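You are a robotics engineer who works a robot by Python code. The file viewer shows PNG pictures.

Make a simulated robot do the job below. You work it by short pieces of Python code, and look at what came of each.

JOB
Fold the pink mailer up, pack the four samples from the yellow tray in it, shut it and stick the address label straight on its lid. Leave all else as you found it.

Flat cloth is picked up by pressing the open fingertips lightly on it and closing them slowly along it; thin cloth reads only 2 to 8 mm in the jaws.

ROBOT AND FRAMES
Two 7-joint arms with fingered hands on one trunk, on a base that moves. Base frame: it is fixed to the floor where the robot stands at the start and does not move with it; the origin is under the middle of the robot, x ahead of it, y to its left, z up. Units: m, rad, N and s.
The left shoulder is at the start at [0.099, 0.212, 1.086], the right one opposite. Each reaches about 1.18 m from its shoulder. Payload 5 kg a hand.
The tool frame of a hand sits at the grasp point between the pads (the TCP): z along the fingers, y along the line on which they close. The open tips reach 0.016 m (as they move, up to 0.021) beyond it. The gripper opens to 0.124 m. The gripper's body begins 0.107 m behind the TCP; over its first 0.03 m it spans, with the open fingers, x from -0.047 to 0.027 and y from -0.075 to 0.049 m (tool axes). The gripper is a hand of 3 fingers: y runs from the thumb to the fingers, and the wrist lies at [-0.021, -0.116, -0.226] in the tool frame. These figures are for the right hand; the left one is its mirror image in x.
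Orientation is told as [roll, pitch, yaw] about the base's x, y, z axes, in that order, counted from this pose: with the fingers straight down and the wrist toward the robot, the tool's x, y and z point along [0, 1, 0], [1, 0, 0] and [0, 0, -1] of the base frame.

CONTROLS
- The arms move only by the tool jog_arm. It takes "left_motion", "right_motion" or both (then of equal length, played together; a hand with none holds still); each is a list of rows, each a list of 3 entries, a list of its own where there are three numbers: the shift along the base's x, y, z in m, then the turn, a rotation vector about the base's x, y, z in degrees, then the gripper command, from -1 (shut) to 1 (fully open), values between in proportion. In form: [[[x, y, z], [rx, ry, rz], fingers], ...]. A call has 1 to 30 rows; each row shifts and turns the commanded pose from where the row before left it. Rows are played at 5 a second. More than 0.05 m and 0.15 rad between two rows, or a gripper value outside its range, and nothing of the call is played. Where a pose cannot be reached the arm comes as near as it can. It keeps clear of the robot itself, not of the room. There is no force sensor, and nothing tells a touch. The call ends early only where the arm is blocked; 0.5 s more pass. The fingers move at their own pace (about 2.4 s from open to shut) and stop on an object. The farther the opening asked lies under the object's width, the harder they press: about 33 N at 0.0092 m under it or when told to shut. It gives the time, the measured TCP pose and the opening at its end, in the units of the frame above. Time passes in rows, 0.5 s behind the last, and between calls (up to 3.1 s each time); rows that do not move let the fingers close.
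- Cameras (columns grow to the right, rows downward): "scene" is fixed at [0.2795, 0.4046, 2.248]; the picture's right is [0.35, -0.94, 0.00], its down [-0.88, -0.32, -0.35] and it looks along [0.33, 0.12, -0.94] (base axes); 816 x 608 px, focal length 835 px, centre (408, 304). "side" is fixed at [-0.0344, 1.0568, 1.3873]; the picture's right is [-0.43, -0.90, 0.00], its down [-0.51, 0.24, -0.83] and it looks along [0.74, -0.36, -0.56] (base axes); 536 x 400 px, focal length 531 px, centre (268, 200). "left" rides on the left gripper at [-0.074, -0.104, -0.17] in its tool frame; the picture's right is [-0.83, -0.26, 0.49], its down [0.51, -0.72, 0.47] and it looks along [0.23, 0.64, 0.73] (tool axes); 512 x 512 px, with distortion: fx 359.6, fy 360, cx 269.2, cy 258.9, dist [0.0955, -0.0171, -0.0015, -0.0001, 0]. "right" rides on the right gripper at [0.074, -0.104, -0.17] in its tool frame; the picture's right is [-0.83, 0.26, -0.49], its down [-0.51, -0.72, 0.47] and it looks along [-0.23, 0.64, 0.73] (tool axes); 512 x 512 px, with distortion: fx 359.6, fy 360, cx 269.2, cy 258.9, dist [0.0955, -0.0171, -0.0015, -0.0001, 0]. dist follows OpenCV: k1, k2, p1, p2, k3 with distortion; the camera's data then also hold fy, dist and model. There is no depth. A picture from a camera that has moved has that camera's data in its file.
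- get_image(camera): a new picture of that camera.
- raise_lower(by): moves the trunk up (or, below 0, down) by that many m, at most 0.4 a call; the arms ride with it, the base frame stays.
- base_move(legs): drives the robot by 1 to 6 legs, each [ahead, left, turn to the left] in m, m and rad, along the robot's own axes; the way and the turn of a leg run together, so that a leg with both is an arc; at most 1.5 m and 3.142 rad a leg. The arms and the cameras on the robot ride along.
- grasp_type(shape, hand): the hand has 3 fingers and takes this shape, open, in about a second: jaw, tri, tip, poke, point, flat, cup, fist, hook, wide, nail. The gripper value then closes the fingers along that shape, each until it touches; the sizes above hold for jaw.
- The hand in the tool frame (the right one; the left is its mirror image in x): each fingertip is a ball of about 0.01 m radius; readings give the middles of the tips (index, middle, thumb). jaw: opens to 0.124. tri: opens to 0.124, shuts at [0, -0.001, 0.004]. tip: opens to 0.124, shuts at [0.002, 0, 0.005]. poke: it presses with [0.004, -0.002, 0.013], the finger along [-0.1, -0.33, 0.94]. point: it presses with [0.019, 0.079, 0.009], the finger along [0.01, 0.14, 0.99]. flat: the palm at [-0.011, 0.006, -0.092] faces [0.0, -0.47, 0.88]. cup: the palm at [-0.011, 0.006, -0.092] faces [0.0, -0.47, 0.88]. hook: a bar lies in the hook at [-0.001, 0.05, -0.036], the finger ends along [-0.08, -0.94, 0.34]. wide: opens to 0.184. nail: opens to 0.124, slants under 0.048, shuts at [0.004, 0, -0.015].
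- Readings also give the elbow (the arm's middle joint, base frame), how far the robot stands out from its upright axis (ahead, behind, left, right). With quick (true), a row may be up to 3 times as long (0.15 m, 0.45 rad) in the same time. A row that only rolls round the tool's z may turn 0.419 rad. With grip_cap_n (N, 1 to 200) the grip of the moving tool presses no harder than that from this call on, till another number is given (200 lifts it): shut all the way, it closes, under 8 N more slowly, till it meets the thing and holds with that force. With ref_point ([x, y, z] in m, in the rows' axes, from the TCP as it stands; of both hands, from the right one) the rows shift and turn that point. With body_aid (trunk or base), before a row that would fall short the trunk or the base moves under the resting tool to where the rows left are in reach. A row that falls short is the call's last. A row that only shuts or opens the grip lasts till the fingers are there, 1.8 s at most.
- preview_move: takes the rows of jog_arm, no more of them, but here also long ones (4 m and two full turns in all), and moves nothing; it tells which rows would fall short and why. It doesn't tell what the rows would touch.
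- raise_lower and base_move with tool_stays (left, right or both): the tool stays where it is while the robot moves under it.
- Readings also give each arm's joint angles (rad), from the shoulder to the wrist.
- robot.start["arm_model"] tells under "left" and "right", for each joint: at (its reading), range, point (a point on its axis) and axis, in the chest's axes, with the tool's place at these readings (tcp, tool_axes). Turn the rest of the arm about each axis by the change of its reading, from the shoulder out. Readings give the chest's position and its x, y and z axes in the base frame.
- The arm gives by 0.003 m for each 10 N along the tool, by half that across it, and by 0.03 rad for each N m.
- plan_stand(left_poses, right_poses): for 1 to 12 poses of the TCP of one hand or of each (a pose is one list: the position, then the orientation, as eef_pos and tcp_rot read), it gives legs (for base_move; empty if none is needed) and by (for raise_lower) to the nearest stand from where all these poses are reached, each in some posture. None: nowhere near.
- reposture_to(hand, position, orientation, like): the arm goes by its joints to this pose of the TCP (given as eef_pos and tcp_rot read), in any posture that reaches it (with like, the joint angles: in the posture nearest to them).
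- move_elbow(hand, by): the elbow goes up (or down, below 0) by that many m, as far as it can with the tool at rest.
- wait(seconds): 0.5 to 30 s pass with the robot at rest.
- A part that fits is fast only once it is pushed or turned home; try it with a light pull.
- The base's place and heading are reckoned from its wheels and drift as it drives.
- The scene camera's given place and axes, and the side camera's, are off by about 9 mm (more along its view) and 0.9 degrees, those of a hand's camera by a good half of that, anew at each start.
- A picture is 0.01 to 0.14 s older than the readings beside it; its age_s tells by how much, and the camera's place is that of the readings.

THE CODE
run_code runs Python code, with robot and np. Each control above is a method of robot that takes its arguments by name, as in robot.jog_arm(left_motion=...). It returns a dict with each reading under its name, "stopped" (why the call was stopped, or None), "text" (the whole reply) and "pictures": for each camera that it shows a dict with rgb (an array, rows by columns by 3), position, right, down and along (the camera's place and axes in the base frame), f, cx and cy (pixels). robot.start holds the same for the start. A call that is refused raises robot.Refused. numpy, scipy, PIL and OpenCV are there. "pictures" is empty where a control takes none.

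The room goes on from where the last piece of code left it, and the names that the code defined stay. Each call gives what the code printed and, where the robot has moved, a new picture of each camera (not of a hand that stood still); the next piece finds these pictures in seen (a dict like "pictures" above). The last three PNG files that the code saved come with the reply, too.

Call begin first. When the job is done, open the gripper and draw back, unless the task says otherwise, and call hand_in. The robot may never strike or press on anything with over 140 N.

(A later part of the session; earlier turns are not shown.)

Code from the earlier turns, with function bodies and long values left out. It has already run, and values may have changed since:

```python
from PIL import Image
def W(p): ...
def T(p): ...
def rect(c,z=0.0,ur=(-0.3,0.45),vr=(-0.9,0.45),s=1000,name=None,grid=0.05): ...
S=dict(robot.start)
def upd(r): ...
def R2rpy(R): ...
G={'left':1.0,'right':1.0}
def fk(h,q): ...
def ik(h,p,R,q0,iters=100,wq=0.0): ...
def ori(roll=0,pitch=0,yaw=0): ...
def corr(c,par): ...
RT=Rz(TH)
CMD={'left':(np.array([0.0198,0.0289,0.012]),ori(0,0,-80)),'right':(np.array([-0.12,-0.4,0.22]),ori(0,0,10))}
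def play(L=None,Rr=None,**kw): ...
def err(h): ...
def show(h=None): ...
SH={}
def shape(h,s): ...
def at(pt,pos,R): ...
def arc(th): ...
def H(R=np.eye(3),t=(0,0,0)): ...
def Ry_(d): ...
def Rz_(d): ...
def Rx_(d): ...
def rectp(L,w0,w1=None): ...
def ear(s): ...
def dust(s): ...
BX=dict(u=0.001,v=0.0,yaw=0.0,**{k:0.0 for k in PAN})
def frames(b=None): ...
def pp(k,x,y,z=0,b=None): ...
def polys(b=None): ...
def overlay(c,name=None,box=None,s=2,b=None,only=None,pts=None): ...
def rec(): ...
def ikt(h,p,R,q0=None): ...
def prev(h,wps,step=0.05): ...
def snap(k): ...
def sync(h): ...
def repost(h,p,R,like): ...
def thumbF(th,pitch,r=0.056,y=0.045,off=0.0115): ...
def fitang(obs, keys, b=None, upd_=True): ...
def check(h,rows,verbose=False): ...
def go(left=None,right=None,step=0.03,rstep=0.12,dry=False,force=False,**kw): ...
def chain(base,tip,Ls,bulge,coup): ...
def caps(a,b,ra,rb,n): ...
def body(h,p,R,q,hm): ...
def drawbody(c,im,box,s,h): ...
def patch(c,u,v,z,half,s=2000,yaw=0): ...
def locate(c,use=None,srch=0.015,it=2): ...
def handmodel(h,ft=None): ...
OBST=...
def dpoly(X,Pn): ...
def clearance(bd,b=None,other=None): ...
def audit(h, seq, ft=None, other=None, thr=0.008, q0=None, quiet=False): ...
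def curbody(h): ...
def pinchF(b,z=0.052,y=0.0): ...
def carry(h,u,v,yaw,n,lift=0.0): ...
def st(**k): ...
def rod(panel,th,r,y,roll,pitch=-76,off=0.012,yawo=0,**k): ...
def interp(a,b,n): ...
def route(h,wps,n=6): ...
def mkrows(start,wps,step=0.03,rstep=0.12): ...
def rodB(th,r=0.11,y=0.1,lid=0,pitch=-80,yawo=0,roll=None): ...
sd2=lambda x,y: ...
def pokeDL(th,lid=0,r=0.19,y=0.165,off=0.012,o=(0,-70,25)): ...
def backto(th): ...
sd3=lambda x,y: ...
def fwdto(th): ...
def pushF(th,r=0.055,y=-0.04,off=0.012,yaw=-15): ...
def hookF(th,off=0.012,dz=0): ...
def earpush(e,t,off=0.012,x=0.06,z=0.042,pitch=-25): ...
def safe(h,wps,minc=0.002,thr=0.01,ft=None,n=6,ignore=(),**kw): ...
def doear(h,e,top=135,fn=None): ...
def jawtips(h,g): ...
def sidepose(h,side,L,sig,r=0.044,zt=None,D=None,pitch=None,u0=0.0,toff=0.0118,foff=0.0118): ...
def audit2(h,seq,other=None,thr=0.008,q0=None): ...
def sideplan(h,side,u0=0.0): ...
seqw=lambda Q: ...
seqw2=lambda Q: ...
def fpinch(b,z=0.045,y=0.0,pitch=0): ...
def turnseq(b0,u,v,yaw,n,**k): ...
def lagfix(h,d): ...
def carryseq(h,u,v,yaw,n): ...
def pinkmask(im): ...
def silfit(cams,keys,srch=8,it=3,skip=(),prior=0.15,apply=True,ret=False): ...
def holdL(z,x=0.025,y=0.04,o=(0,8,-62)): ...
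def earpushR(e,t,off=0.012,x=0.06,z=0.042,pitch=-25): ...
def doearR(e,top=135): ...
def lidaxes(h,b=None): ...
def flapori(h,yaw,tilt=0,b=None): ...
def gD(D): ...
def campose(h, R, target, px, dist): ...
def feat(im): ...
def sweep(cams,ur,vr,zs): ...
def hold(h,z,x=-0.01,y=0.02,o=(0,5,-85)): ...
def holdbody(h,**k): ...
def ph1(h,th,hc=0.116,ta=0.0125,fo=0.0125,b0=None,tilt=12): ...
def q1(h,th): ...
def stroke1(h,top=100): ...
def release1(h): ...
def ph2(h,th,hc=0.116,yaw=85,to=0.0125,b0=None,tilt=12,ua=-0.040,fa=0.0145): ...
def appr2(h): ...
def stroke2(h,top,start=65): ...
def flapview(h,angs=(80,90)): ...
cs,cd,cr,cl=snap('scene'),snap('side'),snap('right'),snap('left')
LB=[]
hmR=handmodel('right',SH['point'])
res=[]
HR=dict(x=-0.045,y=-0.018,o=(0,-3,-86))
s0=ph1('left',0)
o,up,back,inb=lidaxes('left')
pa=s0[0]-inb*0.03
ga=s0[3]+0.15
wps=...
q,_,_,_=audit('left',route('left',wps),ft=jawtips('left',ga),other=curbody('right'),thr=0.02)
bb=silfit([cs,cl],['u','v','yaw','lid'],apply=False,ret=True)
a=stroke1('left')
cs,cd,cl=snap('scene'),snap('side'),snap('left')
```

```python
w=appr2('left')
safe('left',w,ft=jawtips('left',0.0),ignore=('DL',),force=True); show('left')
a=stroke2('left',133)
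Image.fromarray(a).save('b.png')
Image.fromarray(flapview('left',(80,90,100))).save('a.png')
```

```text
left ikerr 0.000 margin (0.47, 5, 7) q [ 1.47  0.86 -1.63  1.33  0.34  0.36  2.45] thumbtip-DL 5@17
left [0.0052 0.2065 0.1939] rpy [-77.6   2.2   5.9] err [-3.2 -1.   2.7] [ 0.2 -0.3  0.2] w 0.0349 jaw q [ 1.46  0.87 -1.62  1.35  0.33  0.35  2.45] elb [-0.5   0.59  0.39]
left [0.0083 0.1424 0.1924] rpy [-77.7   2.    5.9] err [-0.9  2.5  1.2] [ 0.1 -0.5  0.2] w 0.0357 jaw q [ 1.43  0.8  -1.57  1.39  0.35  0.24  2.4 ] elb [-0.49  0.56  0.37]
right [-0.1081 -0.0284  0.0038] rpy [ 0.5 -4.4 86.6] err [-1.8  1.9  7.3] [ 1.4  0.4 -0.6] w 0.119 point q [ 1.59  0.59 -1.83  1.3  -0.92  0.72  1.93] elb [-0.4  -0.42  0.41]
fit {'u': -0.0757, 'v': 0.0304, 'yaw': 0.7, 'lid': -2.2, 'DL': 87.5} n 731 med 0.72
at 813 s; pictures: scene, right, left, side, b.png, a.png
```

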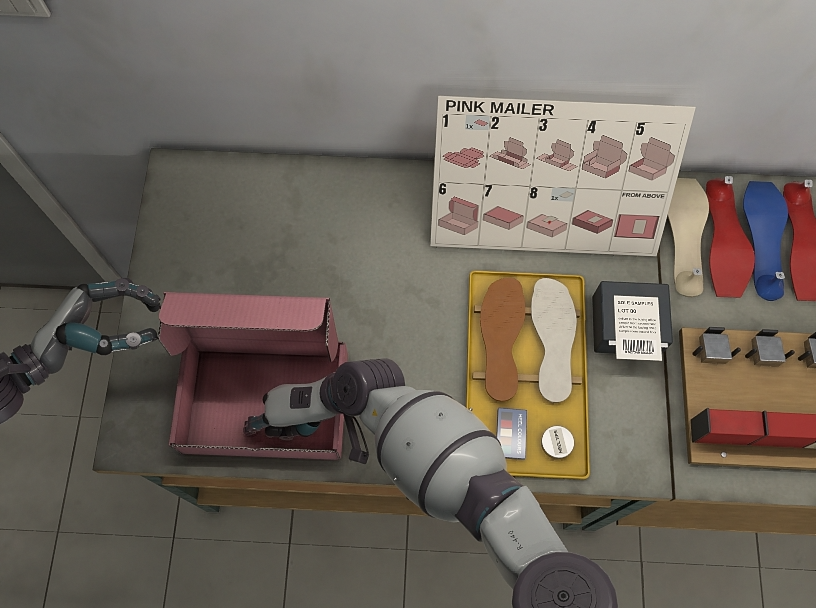

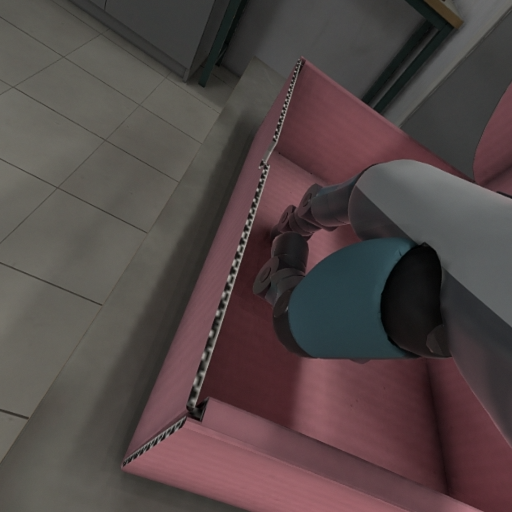

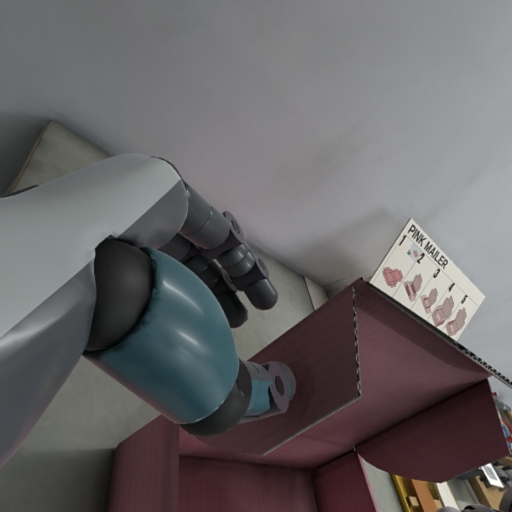

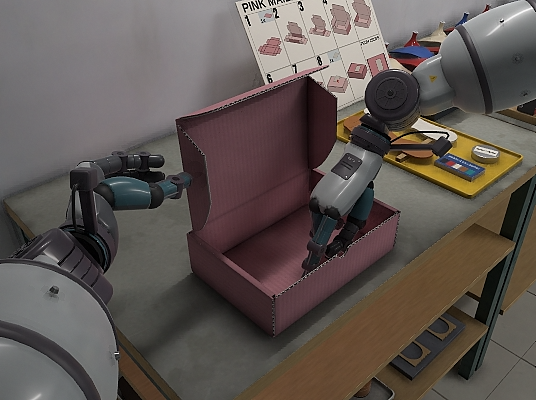

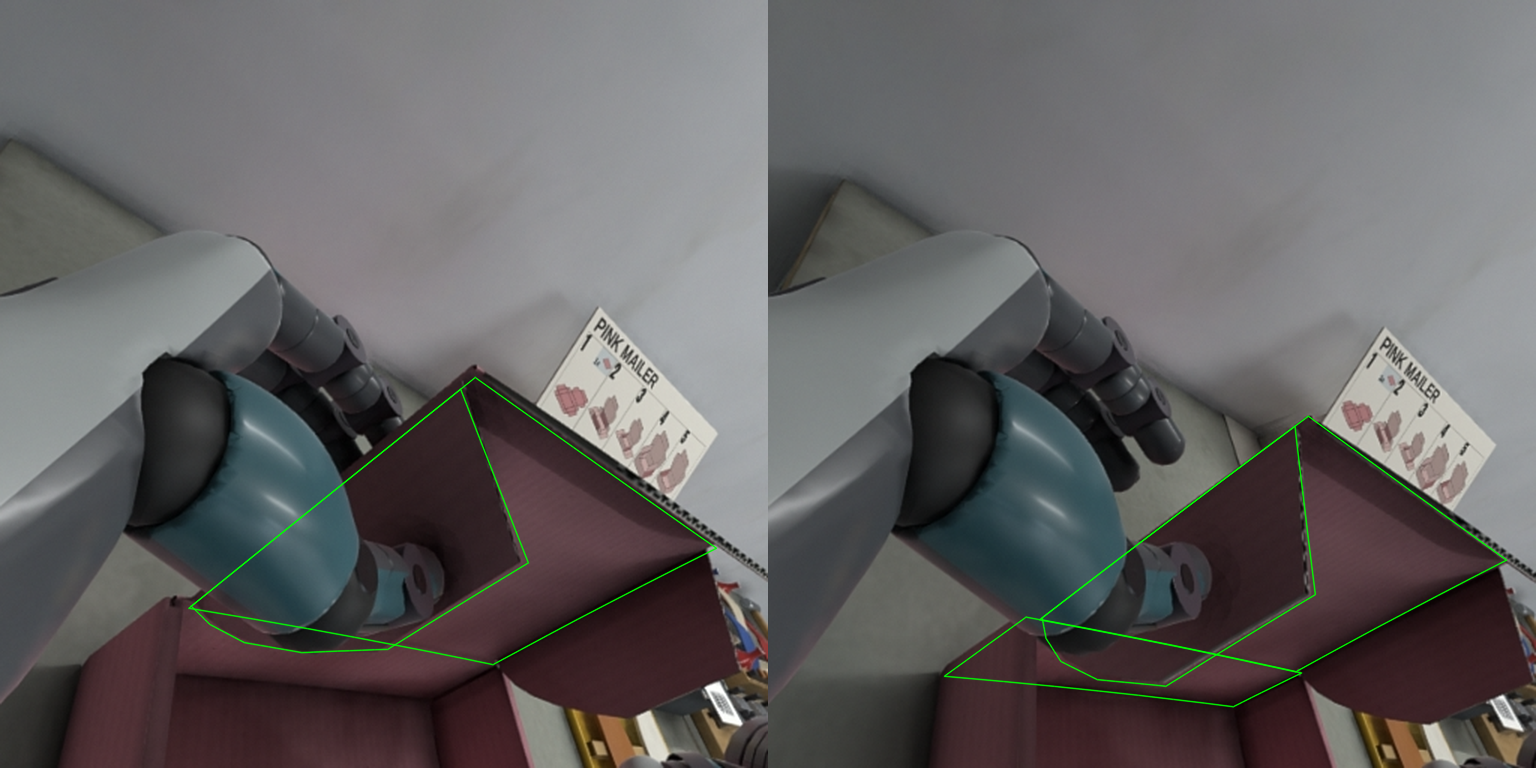

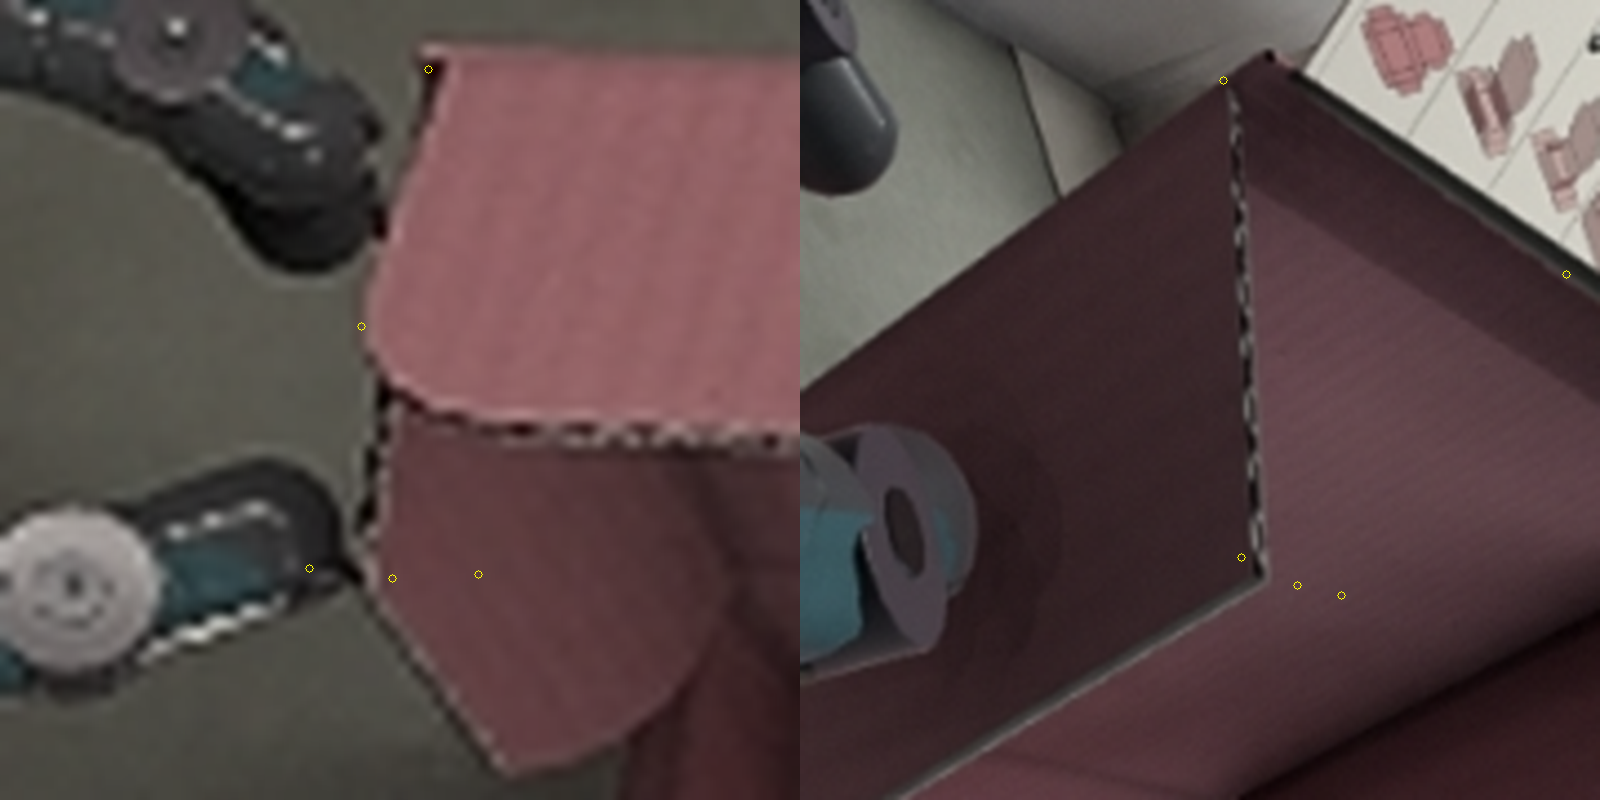

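```python
a=stroke2('left',136,start=80)
Image.fromarray(flapview('left',(80,90,100))).save('a.png')
```

```text
left [0.0121 0.1401 0.1927] rpy [-77.6   3.7   5.9] err [-0.1  1.9  1.4] [ 0.  -0.2  0.2] w 0.0353 jaw q [ 1.46  0.79 -1.6   1.38  0.35  0.24  2.44] elb [-0.48  0.56  0.38]
right [-0.1094 -0.0278  0.0025] rpy [ 0.6 -4.4 86.5] err [-3.   2.5  6. ] [ 1.4  0.5 -0.6] w 0.1187 point q [ 1.59  0.59 -1.83  1.3  -0.92  0.71  1.93] elb [-0.4  -0.42  0.41]
fit {'u': -0.0758, 'v': 0.0303, 'yaw': 0.7, 'lid': -2.3, 'DL': 93.8} n 695 med 0.71
at 818 s; pictures: scene, left, side, a.png
```

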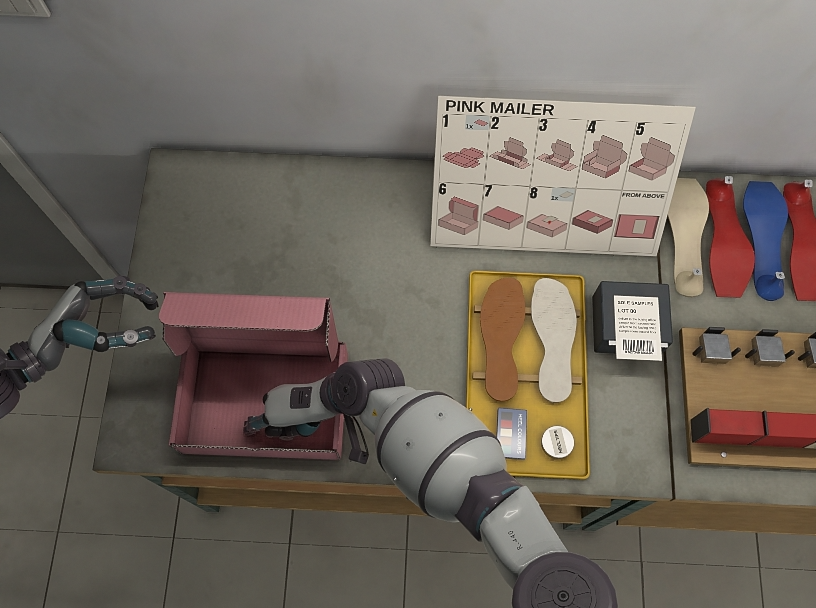

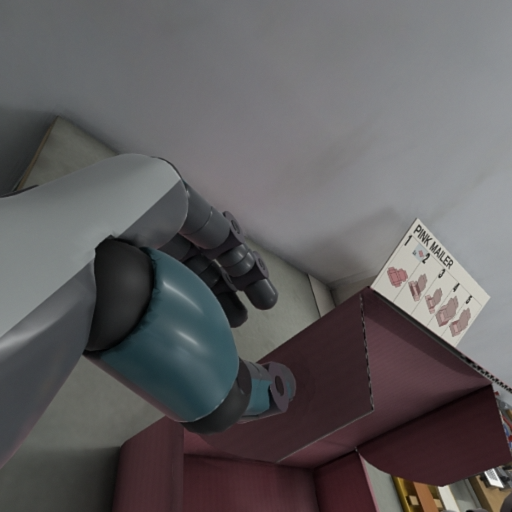

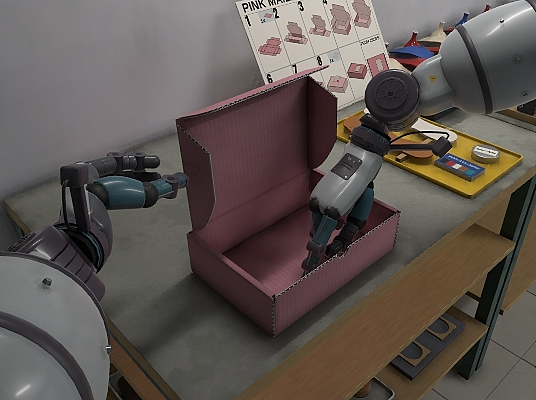

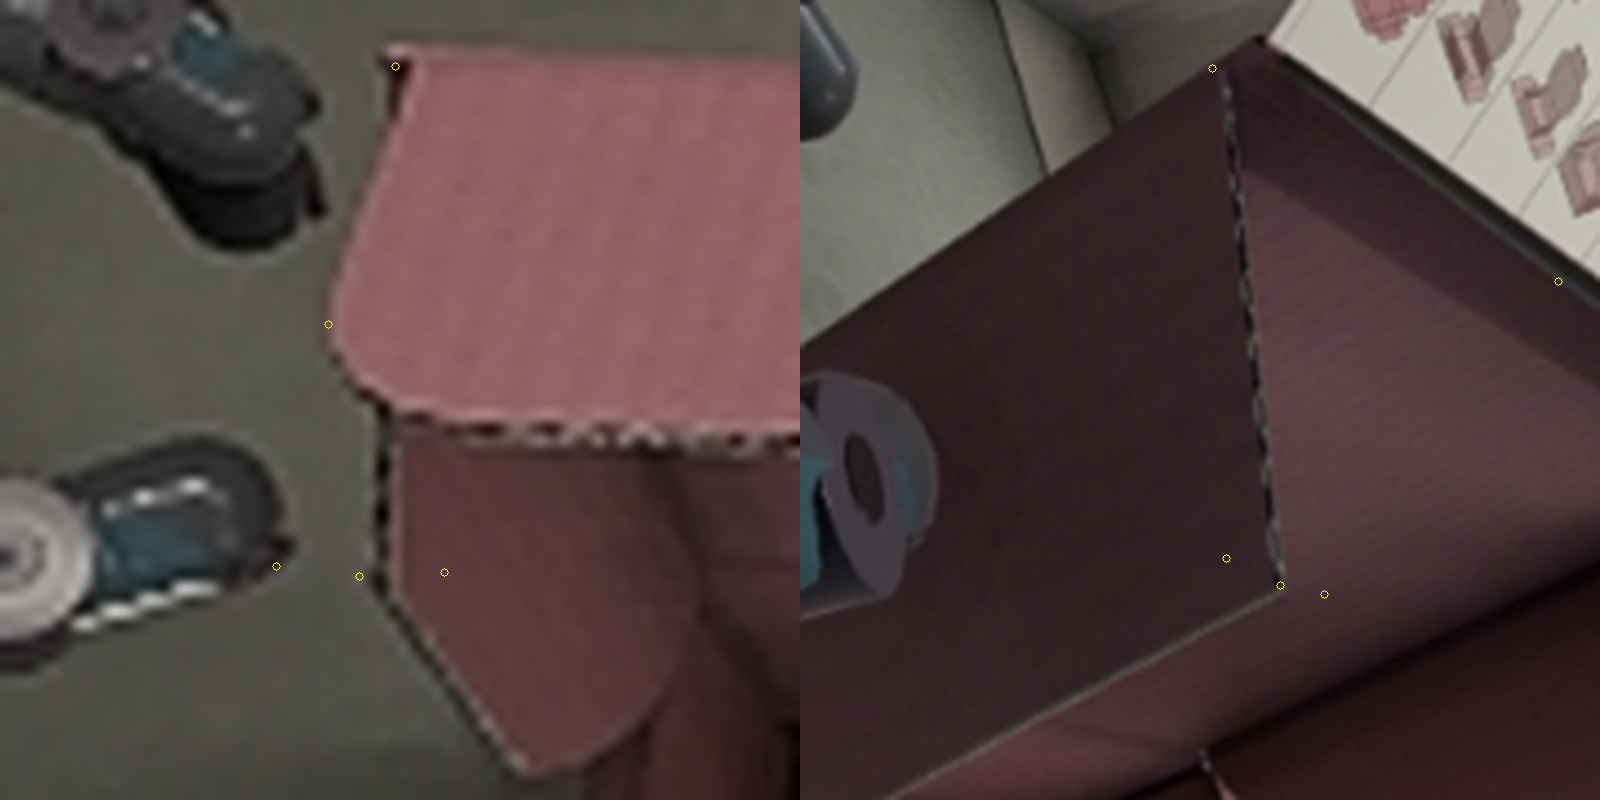

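```python
BX['DL']=91
p,R=CMD['left']
safe('left',[(p+[-0.02,0.07,0],R,G['left']),(np.array([-0.17,0.30,0.22]),ori(0,-4,-60),0.3)],thr=0.02,force=True,ignore=('DL',))
safe('right',[hold('right',0.06,**HR)+(1,),hold('right',0.1,**{**HR,'x':-0.05})+(1,),(np.array([-0.15,-0.25,0.18]),ori(0,-4,75),1)],ft=SH['point'],thr=0.02,ignore=('base','table'))
shape('right','jaw'); show()
cs,cd,cr,cl=snap('scene'),snap('side'),snap('right'),snap('left')
silfit([cs,cd,cr,cl],['u','v','yaw','lid','tuck'])
ft=jawtips('right',-0.1)
for q0 in (None,[1.5,0.85,-1.33,1.39,1.95,-1.24,-1.2]):
    audit('right',route('right',[(np.array([0.035,-0.376,0.12]),ori(0,0,90)),(np.array([0.035,-0.376,0.025]),ori(0,0,90)),(np.array([0.035,-0.376,0.12]),ori(0,0,90)),(np.array([-0.1,-0.2,0.12]),ori(0,0,30)),(np.array([-0.1,0.06,0.12]),ori(0,0,0)),(np.array([-0.06,0.06,0.02]),ori(0,0,0))]),ft=ft,q0=q0,thr=0.02)
Image.fromarray(np.hstack([rect(cs,0.021,(-0.2,0.22),(-0.72,-0.3),2000,grid=0.05),rect(cs,0.08,(-0.2,0.22),(-0.72,-0.3),2000,grid=0.05)])).save('a.png')
```

```text
left ikerr 0.000 margin (0.2, 11, 3) q [ 2.29  1.02 -2.36  1.8  -0.88  0.53  2.35] 
right ikerr 0.000 margin (0.67, 13, 3) q [ 1.87  1.06 -1.89  1.62 -0.92  0.83  2.07] indextip-base -3@0; indextip-table -0@0; wrist-DR 12@0; thumb-Rs 16@0; thumb-Ri 16@0; index-base 19@0
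left [-0.1705  0.301   0.221 ] rpy [  0.1  -4.2 -60. ] err [-0.5  1.   1. ] [-0.1 -0.1  0. ] w 0.0805 jaw q [ 2.19  1.07 -2.2   1.8  -1.01  0.59  2.44] elb [-0.57  0.65  0.58]
right [-0.1537 -0.2505  0.1801] rpy [ 0.5 -3.5 74.9] err [-3.7 -0.5  0.1] [-0.4  0.6 -0.1] w 0.1219 jaw q [ 1.89  1.07 -1.9   1.64 -0.93  0.83  2.09] elb [-0.54 -0.58  0.52]
fit {'u': -0.0756, 'v': 0.0302, 'yaw': 0.6, 'lid': -2.2, 'tuck': 71.8} n 1108 med 1.14
right ikerr 0.243 margin (0.0, 18, 4) q [ 1.51 -0.18 -2.57  0.03 -0.44  0.88  3.  ] forearm-tuck -53@33; middletip-tray -11@11; indextip-tray -10@11; thumbtip-tray -10@11; forearm-lid -7@33; middle-tray -4@11; middle-B -2@35; middle-DR -1@25; index-tray -1@11; index-DR 0@25; middletip-base 3@35; indextip-base 3@35; middle-lid 3@35; thumb-tray 3@11; thumbtip-base 5@35; middletip-table 6@35; indextip-table 6@35; forearm-DR 6@35; thumbtip-table 8@35; index-B 9@35; index-lid 11@35; palm-DR 15@26; middletip-DR 17@25; middletip-B 17@35; middle-base 19@35
right ikerr 0.234 margin (0.0, 18, 4) q [ 1.52 -0.31 -2.57  0.03  2.18 -0.98  0.48] forearm-tuck -44@33; middletip-tray -11@11; indextip-tray -10@11; thumbtip-tray -10@11; middle-tray -4@11; middle-B -2@35; middle-DR -1@25; index-tray -1@11; index-DR 0@25; middletip-base 3@35; indextip-base 3@35; middle-lid 3@35; thumb-tray 3@11; thumbtip-base 5@35; middletip-table 6@35; indextip-table 6@35; thumbtip-table 8@35; index-B 9@35; index-lid 11@35; forearm-DL 14@35; palm-DR 15@26; middletip-DR 17@25; middletip-B 17@35; middle-base 19@35
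at 827 s; pictures: scene, right, left, side, a.png
```

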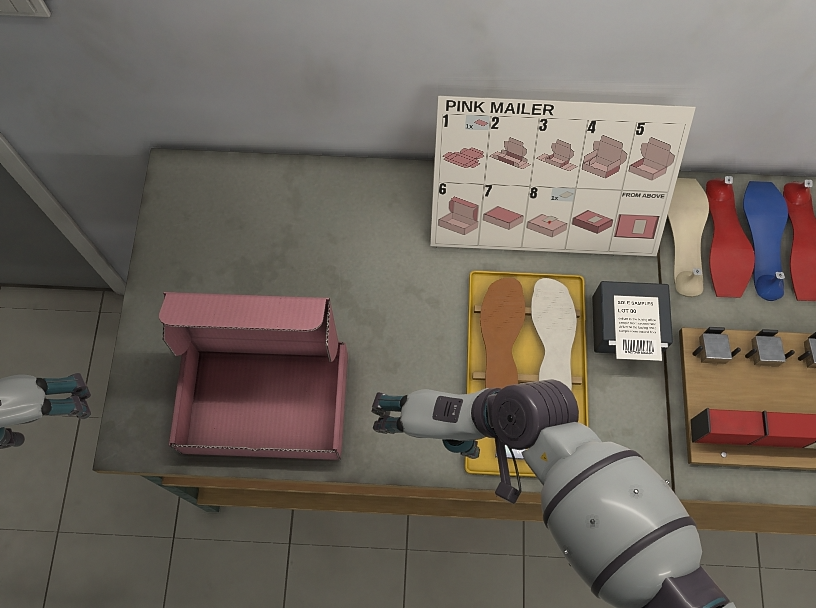

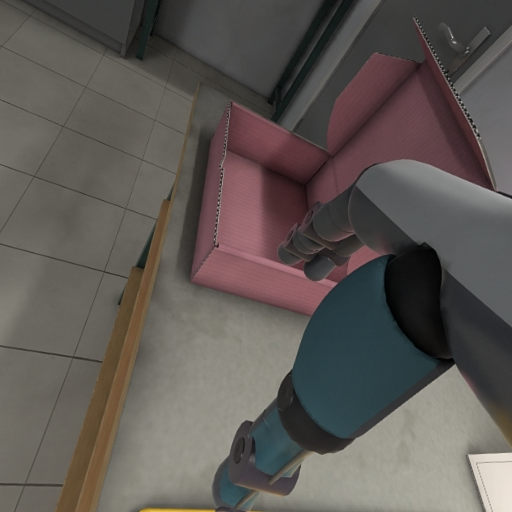

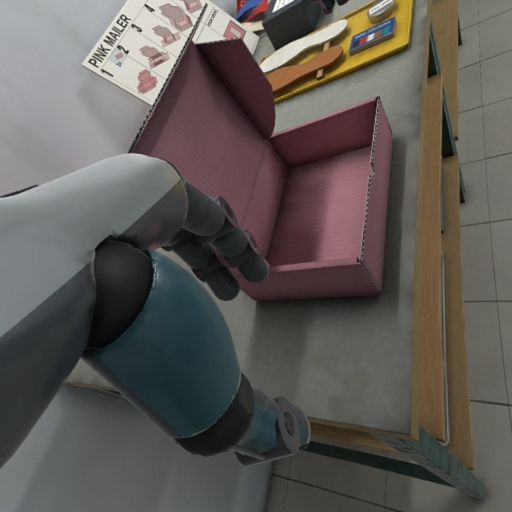

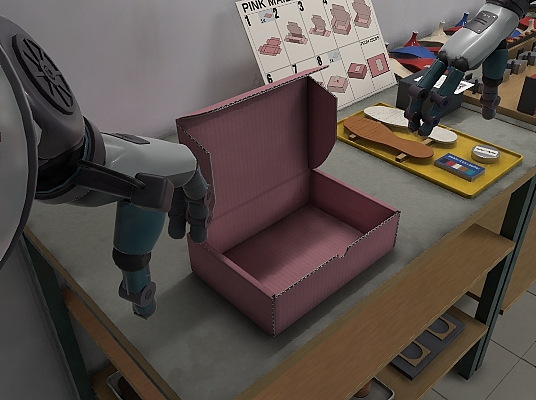

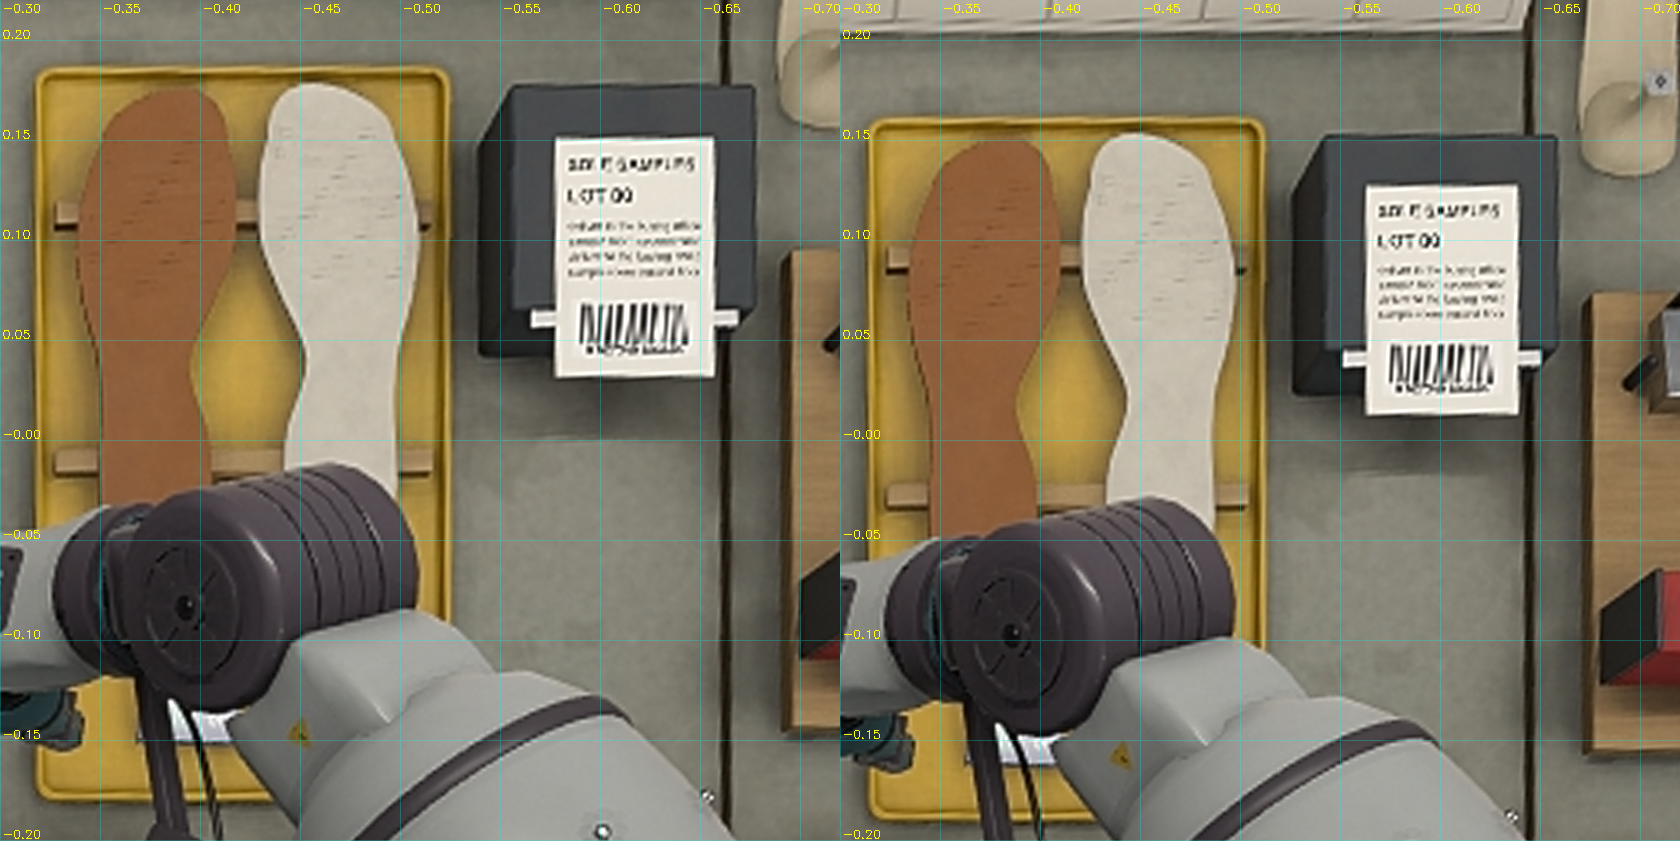

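```python
B0={h:snap(h) for h in('left','right')}
upd(robot.base_move(legs=[[0.10,-0.10,0.0]],tool_stays='both')); upd(robot.wait(seconds=0.8))
print(S['robot x, y, heading']); show()
B1={h:snap(h) for h in('left','right')}
fits=[]
for Bk in (B0,B1):
    fits.append([silfit([Bk['left'],Bk['right']],['u','v','yaw'],apply=False,ret=True,srch=12,it=4)])
Image.fromarray(np.vstack([np.hstack([overlay(Bk[h],None,s=1.2) for h in Bk]) for Bk in (B0,B1)])).save('a.png')
```

```text
[-0.0845, 0.4652, 0.3]
left [-0.1677  0.2993  0.2219] rpy [  0.1  -4.2 -60. ] err [ 2.3 -0.7  1.9] [-0.1 -0.1  0. ] w 0.0805 jaw q [ 2.25  1.4  -2.22  1.95 -1.09  0.74  2.34] elb [-0.6   0.61  0.54]
right [-0.1521 -0.2528  0.1801] rpy [ 0.5 -3.5 74.9] err [-2.1 -2.8  0.1] [-0.4  0.6 -0.1] w 0.1218 jaw q [ 1.95  1.1  -1.99  1.98 -1.2   0.65  2.46] elb [-0.45 -0.69  0.54]
fit {'u': -0.0749, 'v': 0.0314, 'yaw': 0.9} n 510 med 1.42
fit {'u': -0.0728, 'v': 0.0297, 'yaw': 0.8} n 469 med 1.27
at 832 s; pictures: scene, right, side, a.png
```

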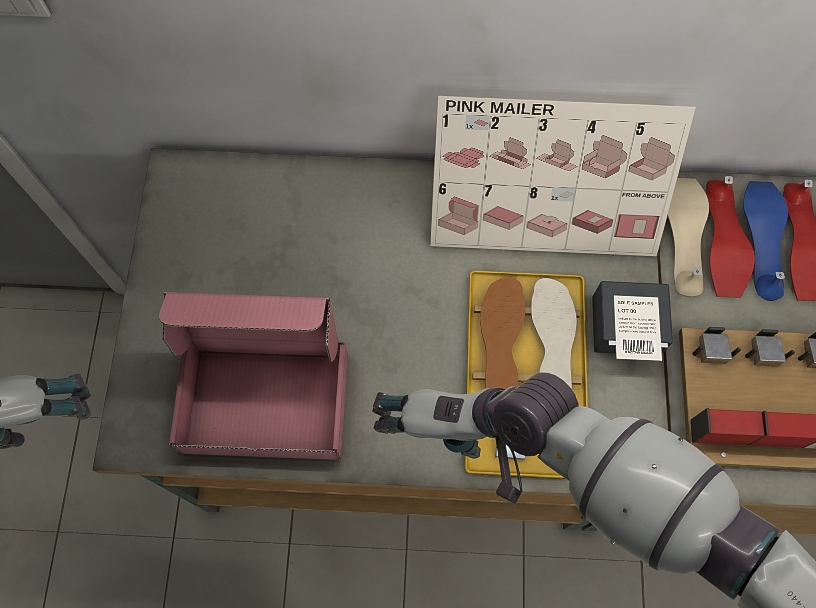

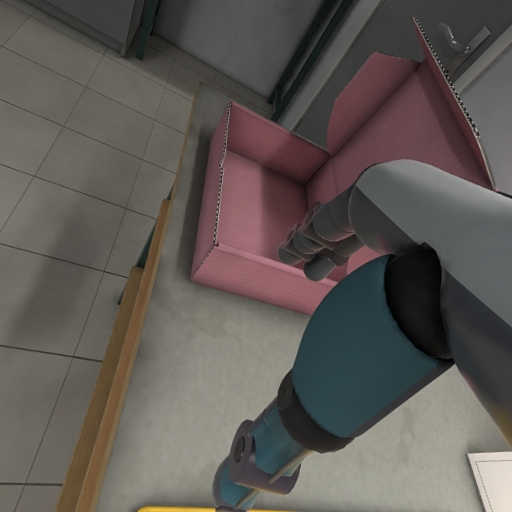

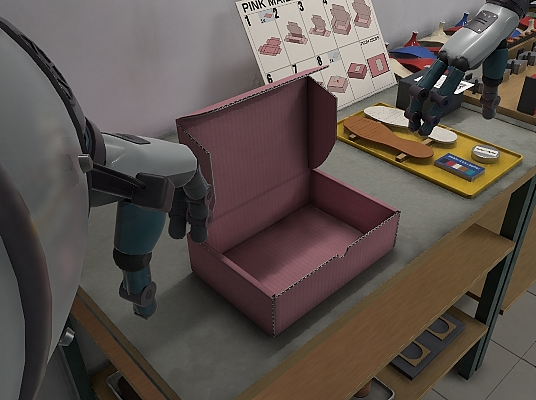

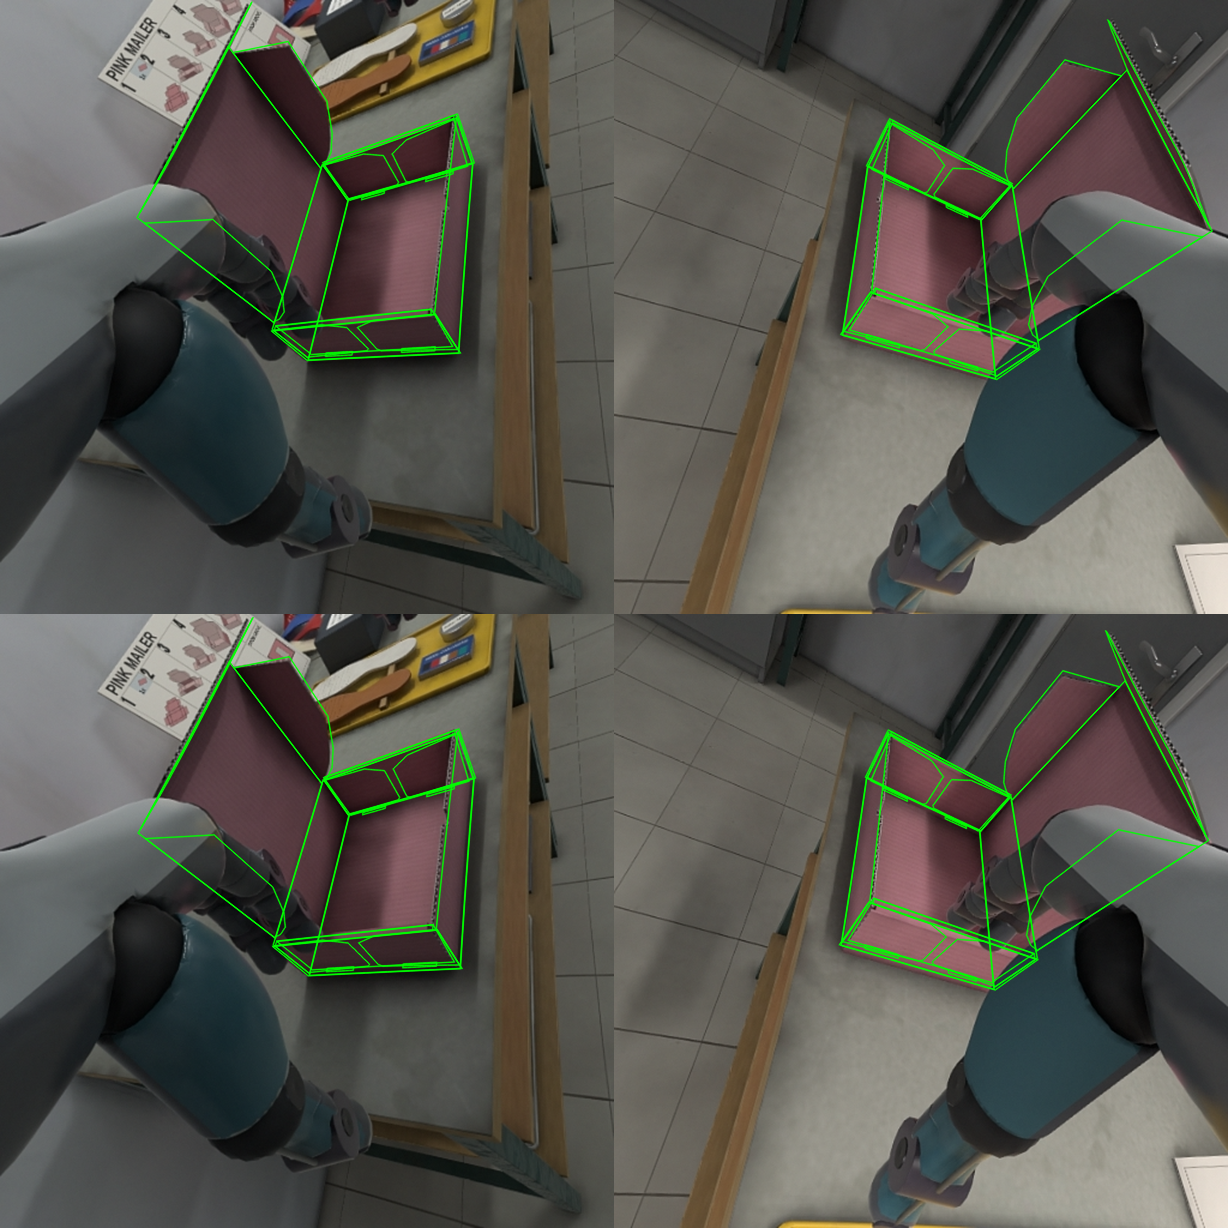

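```python
cm=np.array([-0.16,0.024,0]); wm=W(cm+[0.0022,-0.002,0]); RT=RT@Rz_(-0.1); O=wm-RT@cm
show()
OBST['tray']=((-0.18,0.187),(-0.527,-0.317),(0,0.003))
OBST['rimL']=((-0.18,0.187),(-0.322,-0.317),(0,0.016)); OBST['rimR']=((-0.18,0.187),(-0.527,-0.522),(0,0.016))
OBST['rail1']=((-0.016,-0.004),(-0.517,-0.33),(0,0.0155)); OBST['rail2']=((0.108,0.12),(-0.517,-0.33),(0,0.0155))
OBST['printer']=((0.04,0.16),(-0.67,-0.54),(0,0.085))
ft=jawtips('right',-0.1)
seq=[(np.array([0.035,-0.376,0.12]),ori(0,0,90)),(np.array([0.035,-0.376,0.025]),ori(0,0,90)),(np.array([0.035,-0.478,0.12]),ori(0,0,90)),(np.array([0.035,-0.478,0.025]),ori(0,0,90)),(np.array([0.035,-0.376,0.12]),ori(0,0,90)),(np.array([-0.12,-0.2,0.12]),ori(0,0,30)),(np.array([-0.12,0.06,0.12]),ori(0,0,0)),(np.array([-0.065,0.06,0.02]),ori(0,0,0))]
for q0 in (None,[1.5,0.85,-1.33,1.39,1.95,-1.24,-1.2]):
    audit('right',route('right',seq),ft=ft,q0=q0,thr=0.012)
prev('right',[s+(0,) for s in seq])
```

```text
left [-0.1704  0.3012  0.2219] rpy [  0.1  -4.2 -59.9] err [-0.4  1.2  1.9] [-0.1 -0.1  0.1] w 0.0805 jaw q [ 2.25  1.4  -2.22  1.95 -1.09  0.74  2.34] elb [-0.61  0.61  0.54]
right [-0.1539 -0.2508  0.1801] rpy [ 0.5 -3.5 75. ] err [-3.9 -0.8  0.1] [-0.4  0.6  0. ] w 0.1218 jaw q [ 1.95  1.1  -1.99  1.98 -1.2   0.65  2.46] elb [-0.45 -0.69  0.54]
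right ikerr 0.169 margin (0.0, 33, 3) q [ 2.09 -0.11 -2.57  1.66  0.89 -0.78  2.29] thumb-printer -5@23; thumbtip-rimR -2@23; middletip-base 3@47; indextip-base 3@47; middle-B 3@47; middletip-rimL 4@11; thumbtip-base 5@47; thumbtip-printer 5@20; middle-DR 5@37; middletip-table 6@47; indextip-table 6@47; indextip-rimL 6@11; middletip-tray 6@11; indextip-tray 7@11; middle-lid 7@47; thumbtip-table 8@47; thumbtip-tray 9@11; middle-rimL 10@11
right ikerr 0.000 margin (0.39, 41, 6) q [ 1.31  0.31 -1.52  1.66  0.42 -1.4   1.45] thumb-printer -5@23; thumbtip-rimR -2@23; middletip-base 3@47; indextip-base 3@47; middle-B 3@47; middletip-rimL 4@11; thumbtip-base 5@47; thumbtip-printer 5@20; middle-DR 5@37; middletip-table 6@47; indextip-table 6@47; indextip-rimL 6@11; middletip-tray 6@11; indextip-tray 7@11; middle-lid 7@47; thumbtip-table 8@47; thumbtip-tray 9@11; middle-rimL 10@11
right hand would fall short: row 7, 8 (row 7: joint 5, 7 at its end (1 is at the shoulder); short by 0.216 m and 0.454 rad; another posture of the arm reaches the last pose; with body_aid the robot looks for a place from which the rows are in reach)
at 832 s; pictures: scene, side
```

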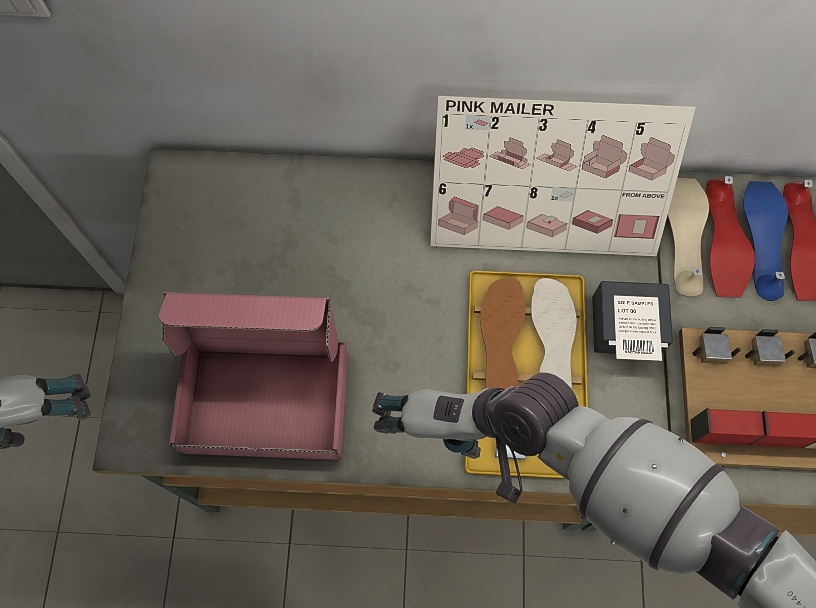

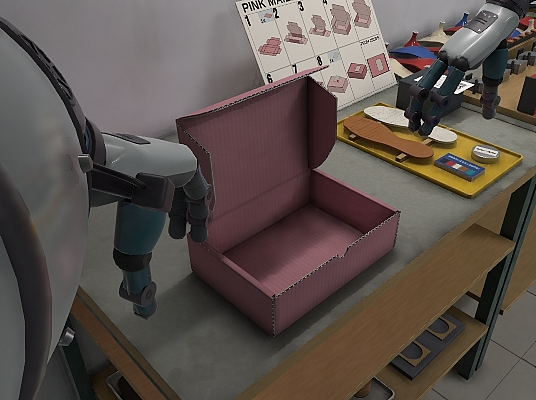

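```python
def fkT(h,q):
    r=fk(h,np.array(q)); return T(r[0]),RT.T@r[1]
print(fkT('right',S['right_joint angles'])[0],CMD['right'][0])
safe('right',[(np.array([-0.16,-0.36,0.28]),CMD['right'][1],1)])
safe('left',[(np.array([-0.22,0.42,0.28]),CMD['left'][1],1)],force=True)
for h in ('right','left'):
    q=np.array(S[h+'_joint angles']); qa=q.copy(); qa[5]=0.2; qb=qa.copy(); qb[4]+=np.pi; qb[5]=-0.2; qb[6]-=np.pi
    pa,Ra=fkT(h,qa); pb,Rb=fkT(h,qb); print(h,q,pa.round(3),pb.round(3),np.degrees(R2rpy(Ra)).round(),np.degrees(R2rpy(Rb)).round(),qb.round(2))
```

```text
[-0.1533 -0.2514  0.1802] [-0.15 -0.25  0.18]
right ikerr 0.000 margin (0.53, 1, 4) q [ 2.06  1.31 -1.9   1.96 -1.03  0.92  2.28] 
left ikerr 0.000 margin (0.35, 0, 3) q [ 2.37  1.62 -2.14  1.89 -1.05  1.07  2.2 ] 
right [ 2.04   1.309 -1.868  1.963 -1.042  0.935  2.3  ] [-0.016 -0.331  0.38 ] [-0.016 -0.331  0.38 ] [-20. -34.  61.] [-20. -34.  61.] [ 2.04  1.31 -1.87  1.96  2.1  -0.2  -0.84]
left [ 2.304  1.628 -2.07   1.88  -1.038  1.079  2.189] [-0.05   0.462  0.405] [-0.05   0.462  0.405] [ 27. -38. -42.] [ 27. -38. -42.] [ 2.3   1.63 -2.07  1.88  2.1  -0.2  -0.95]
at 835 s; pictures: scene, right, left, side
```

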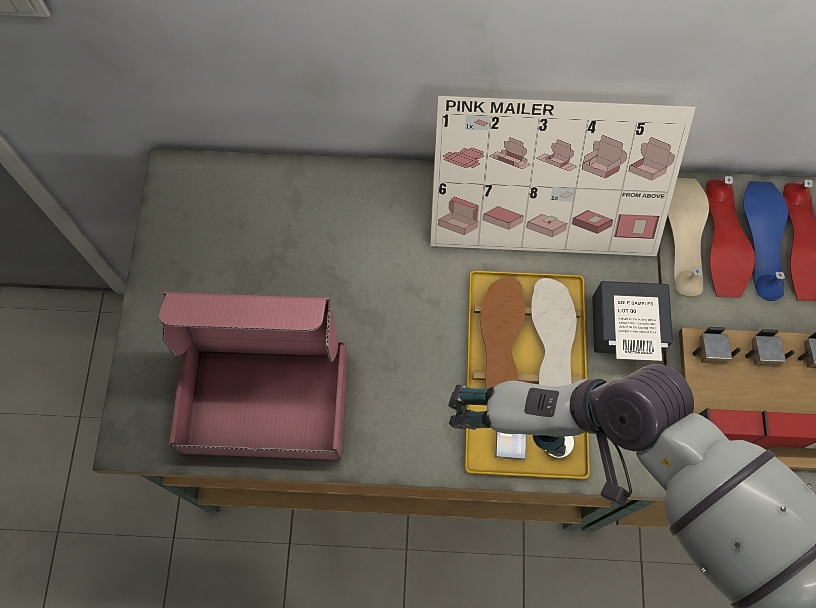

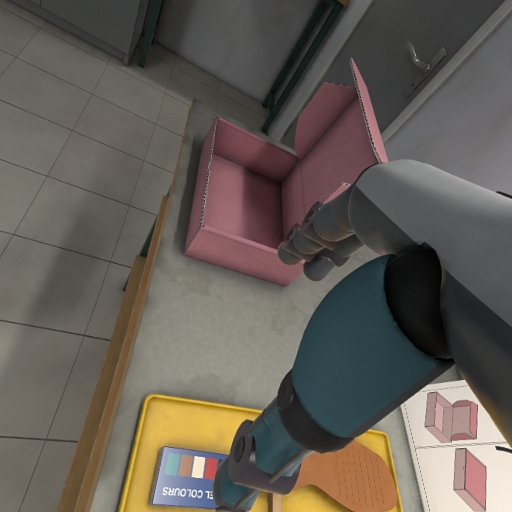

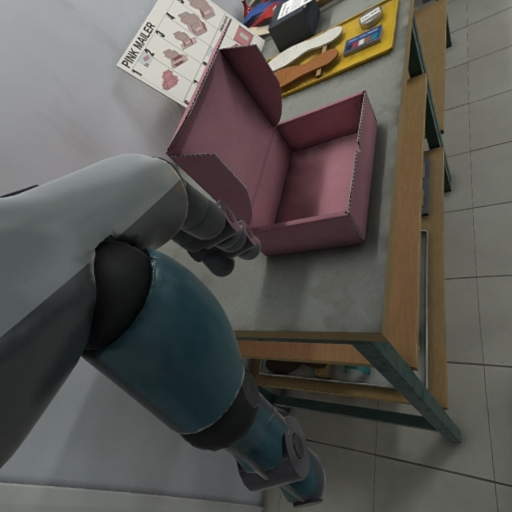

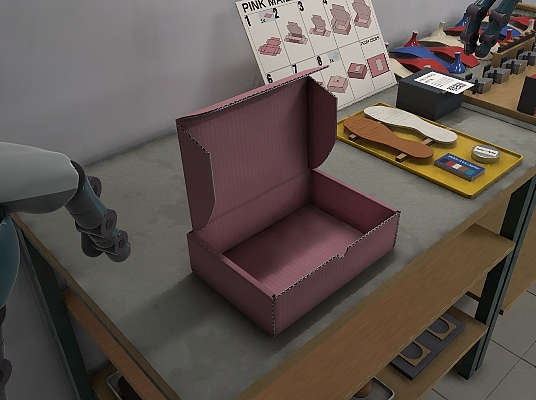

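```python
def safe_repost(h,p,R,like,minc=0.04):
    q1,e=ik(h,W(p),RT@R,np.array(like,float),200); q0=np.array(S[h+'_joint angles']); o=curbody('left' if h=='right' else 'right'); hm=handmodel(h); worst=(9,)
    for t in np.linspace(0,1,15):
        q=q0+(q1-q0)*t; pp_,RR=fkT(h,q); cl_=clearance(body(h,pp_,RR,q,hm),None,o); k=min(cl_,key=cl_.get)
        if cl_[k]<worst[0]: worst=(round(cl_[k],3),k,round(t,2))
    print(h,'ikerr',round(e,4),q1.round(2),worst)
    assert e<0.002 and worst[0]>minc
    repost(h,p,R,q1)
safe_repost('right',np.array([-0.10,-0.38,0.27]),ori(0,0,75),[1.5,1.1,-1.3,1.7,1.9,-1.1,-0.9])
safe_repost('left',np.array([-0.22,0.42,0.27]),ori(0,-4,-55),[1.3,1.3,-1.0,1.9,1.6,-1.0,-0.4])
```

```text
right ikerr 0.0 [ 1.55  1.19 -1.27  1.78  1.93 -1.15 -0.81] (np.float64(0.178), ('middletip', 'tuck'), np.float64(0.14))
right [-0.0988 -0.3806  0.2691] rpy [-0.2  0.1 75.2] err [ 1.2 -0.6 -0.9] [-0.1 -0.2  0.2] w 0.1213 jaw q [ 1.52  1.19 -1.23  1.79  1.92 -1.17 -0.8 ] elb [-0.5  -0.71  0.47]
left ikerr 0.0001 [ 1.15  1.64 -1.    1.91  2.13 -0.94 -0.91] (np.float64(0.212), ('indextip', 'tuck'), np.float64(0.14))
left [-0.2221  0.4198  0.267 ] rpy [ -0.2  -4.2 -55.3] err [-2.1 -0.2 -3. ] [-0.3  0.1 -0.3] w 0.118 jaw q [ 1.19  1.64 -1.06  1.91  2.13 -0.94 -0.92] elb [-0.71  0.62  0.54]
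at 847 s; pictures: scene, right, left, side
```

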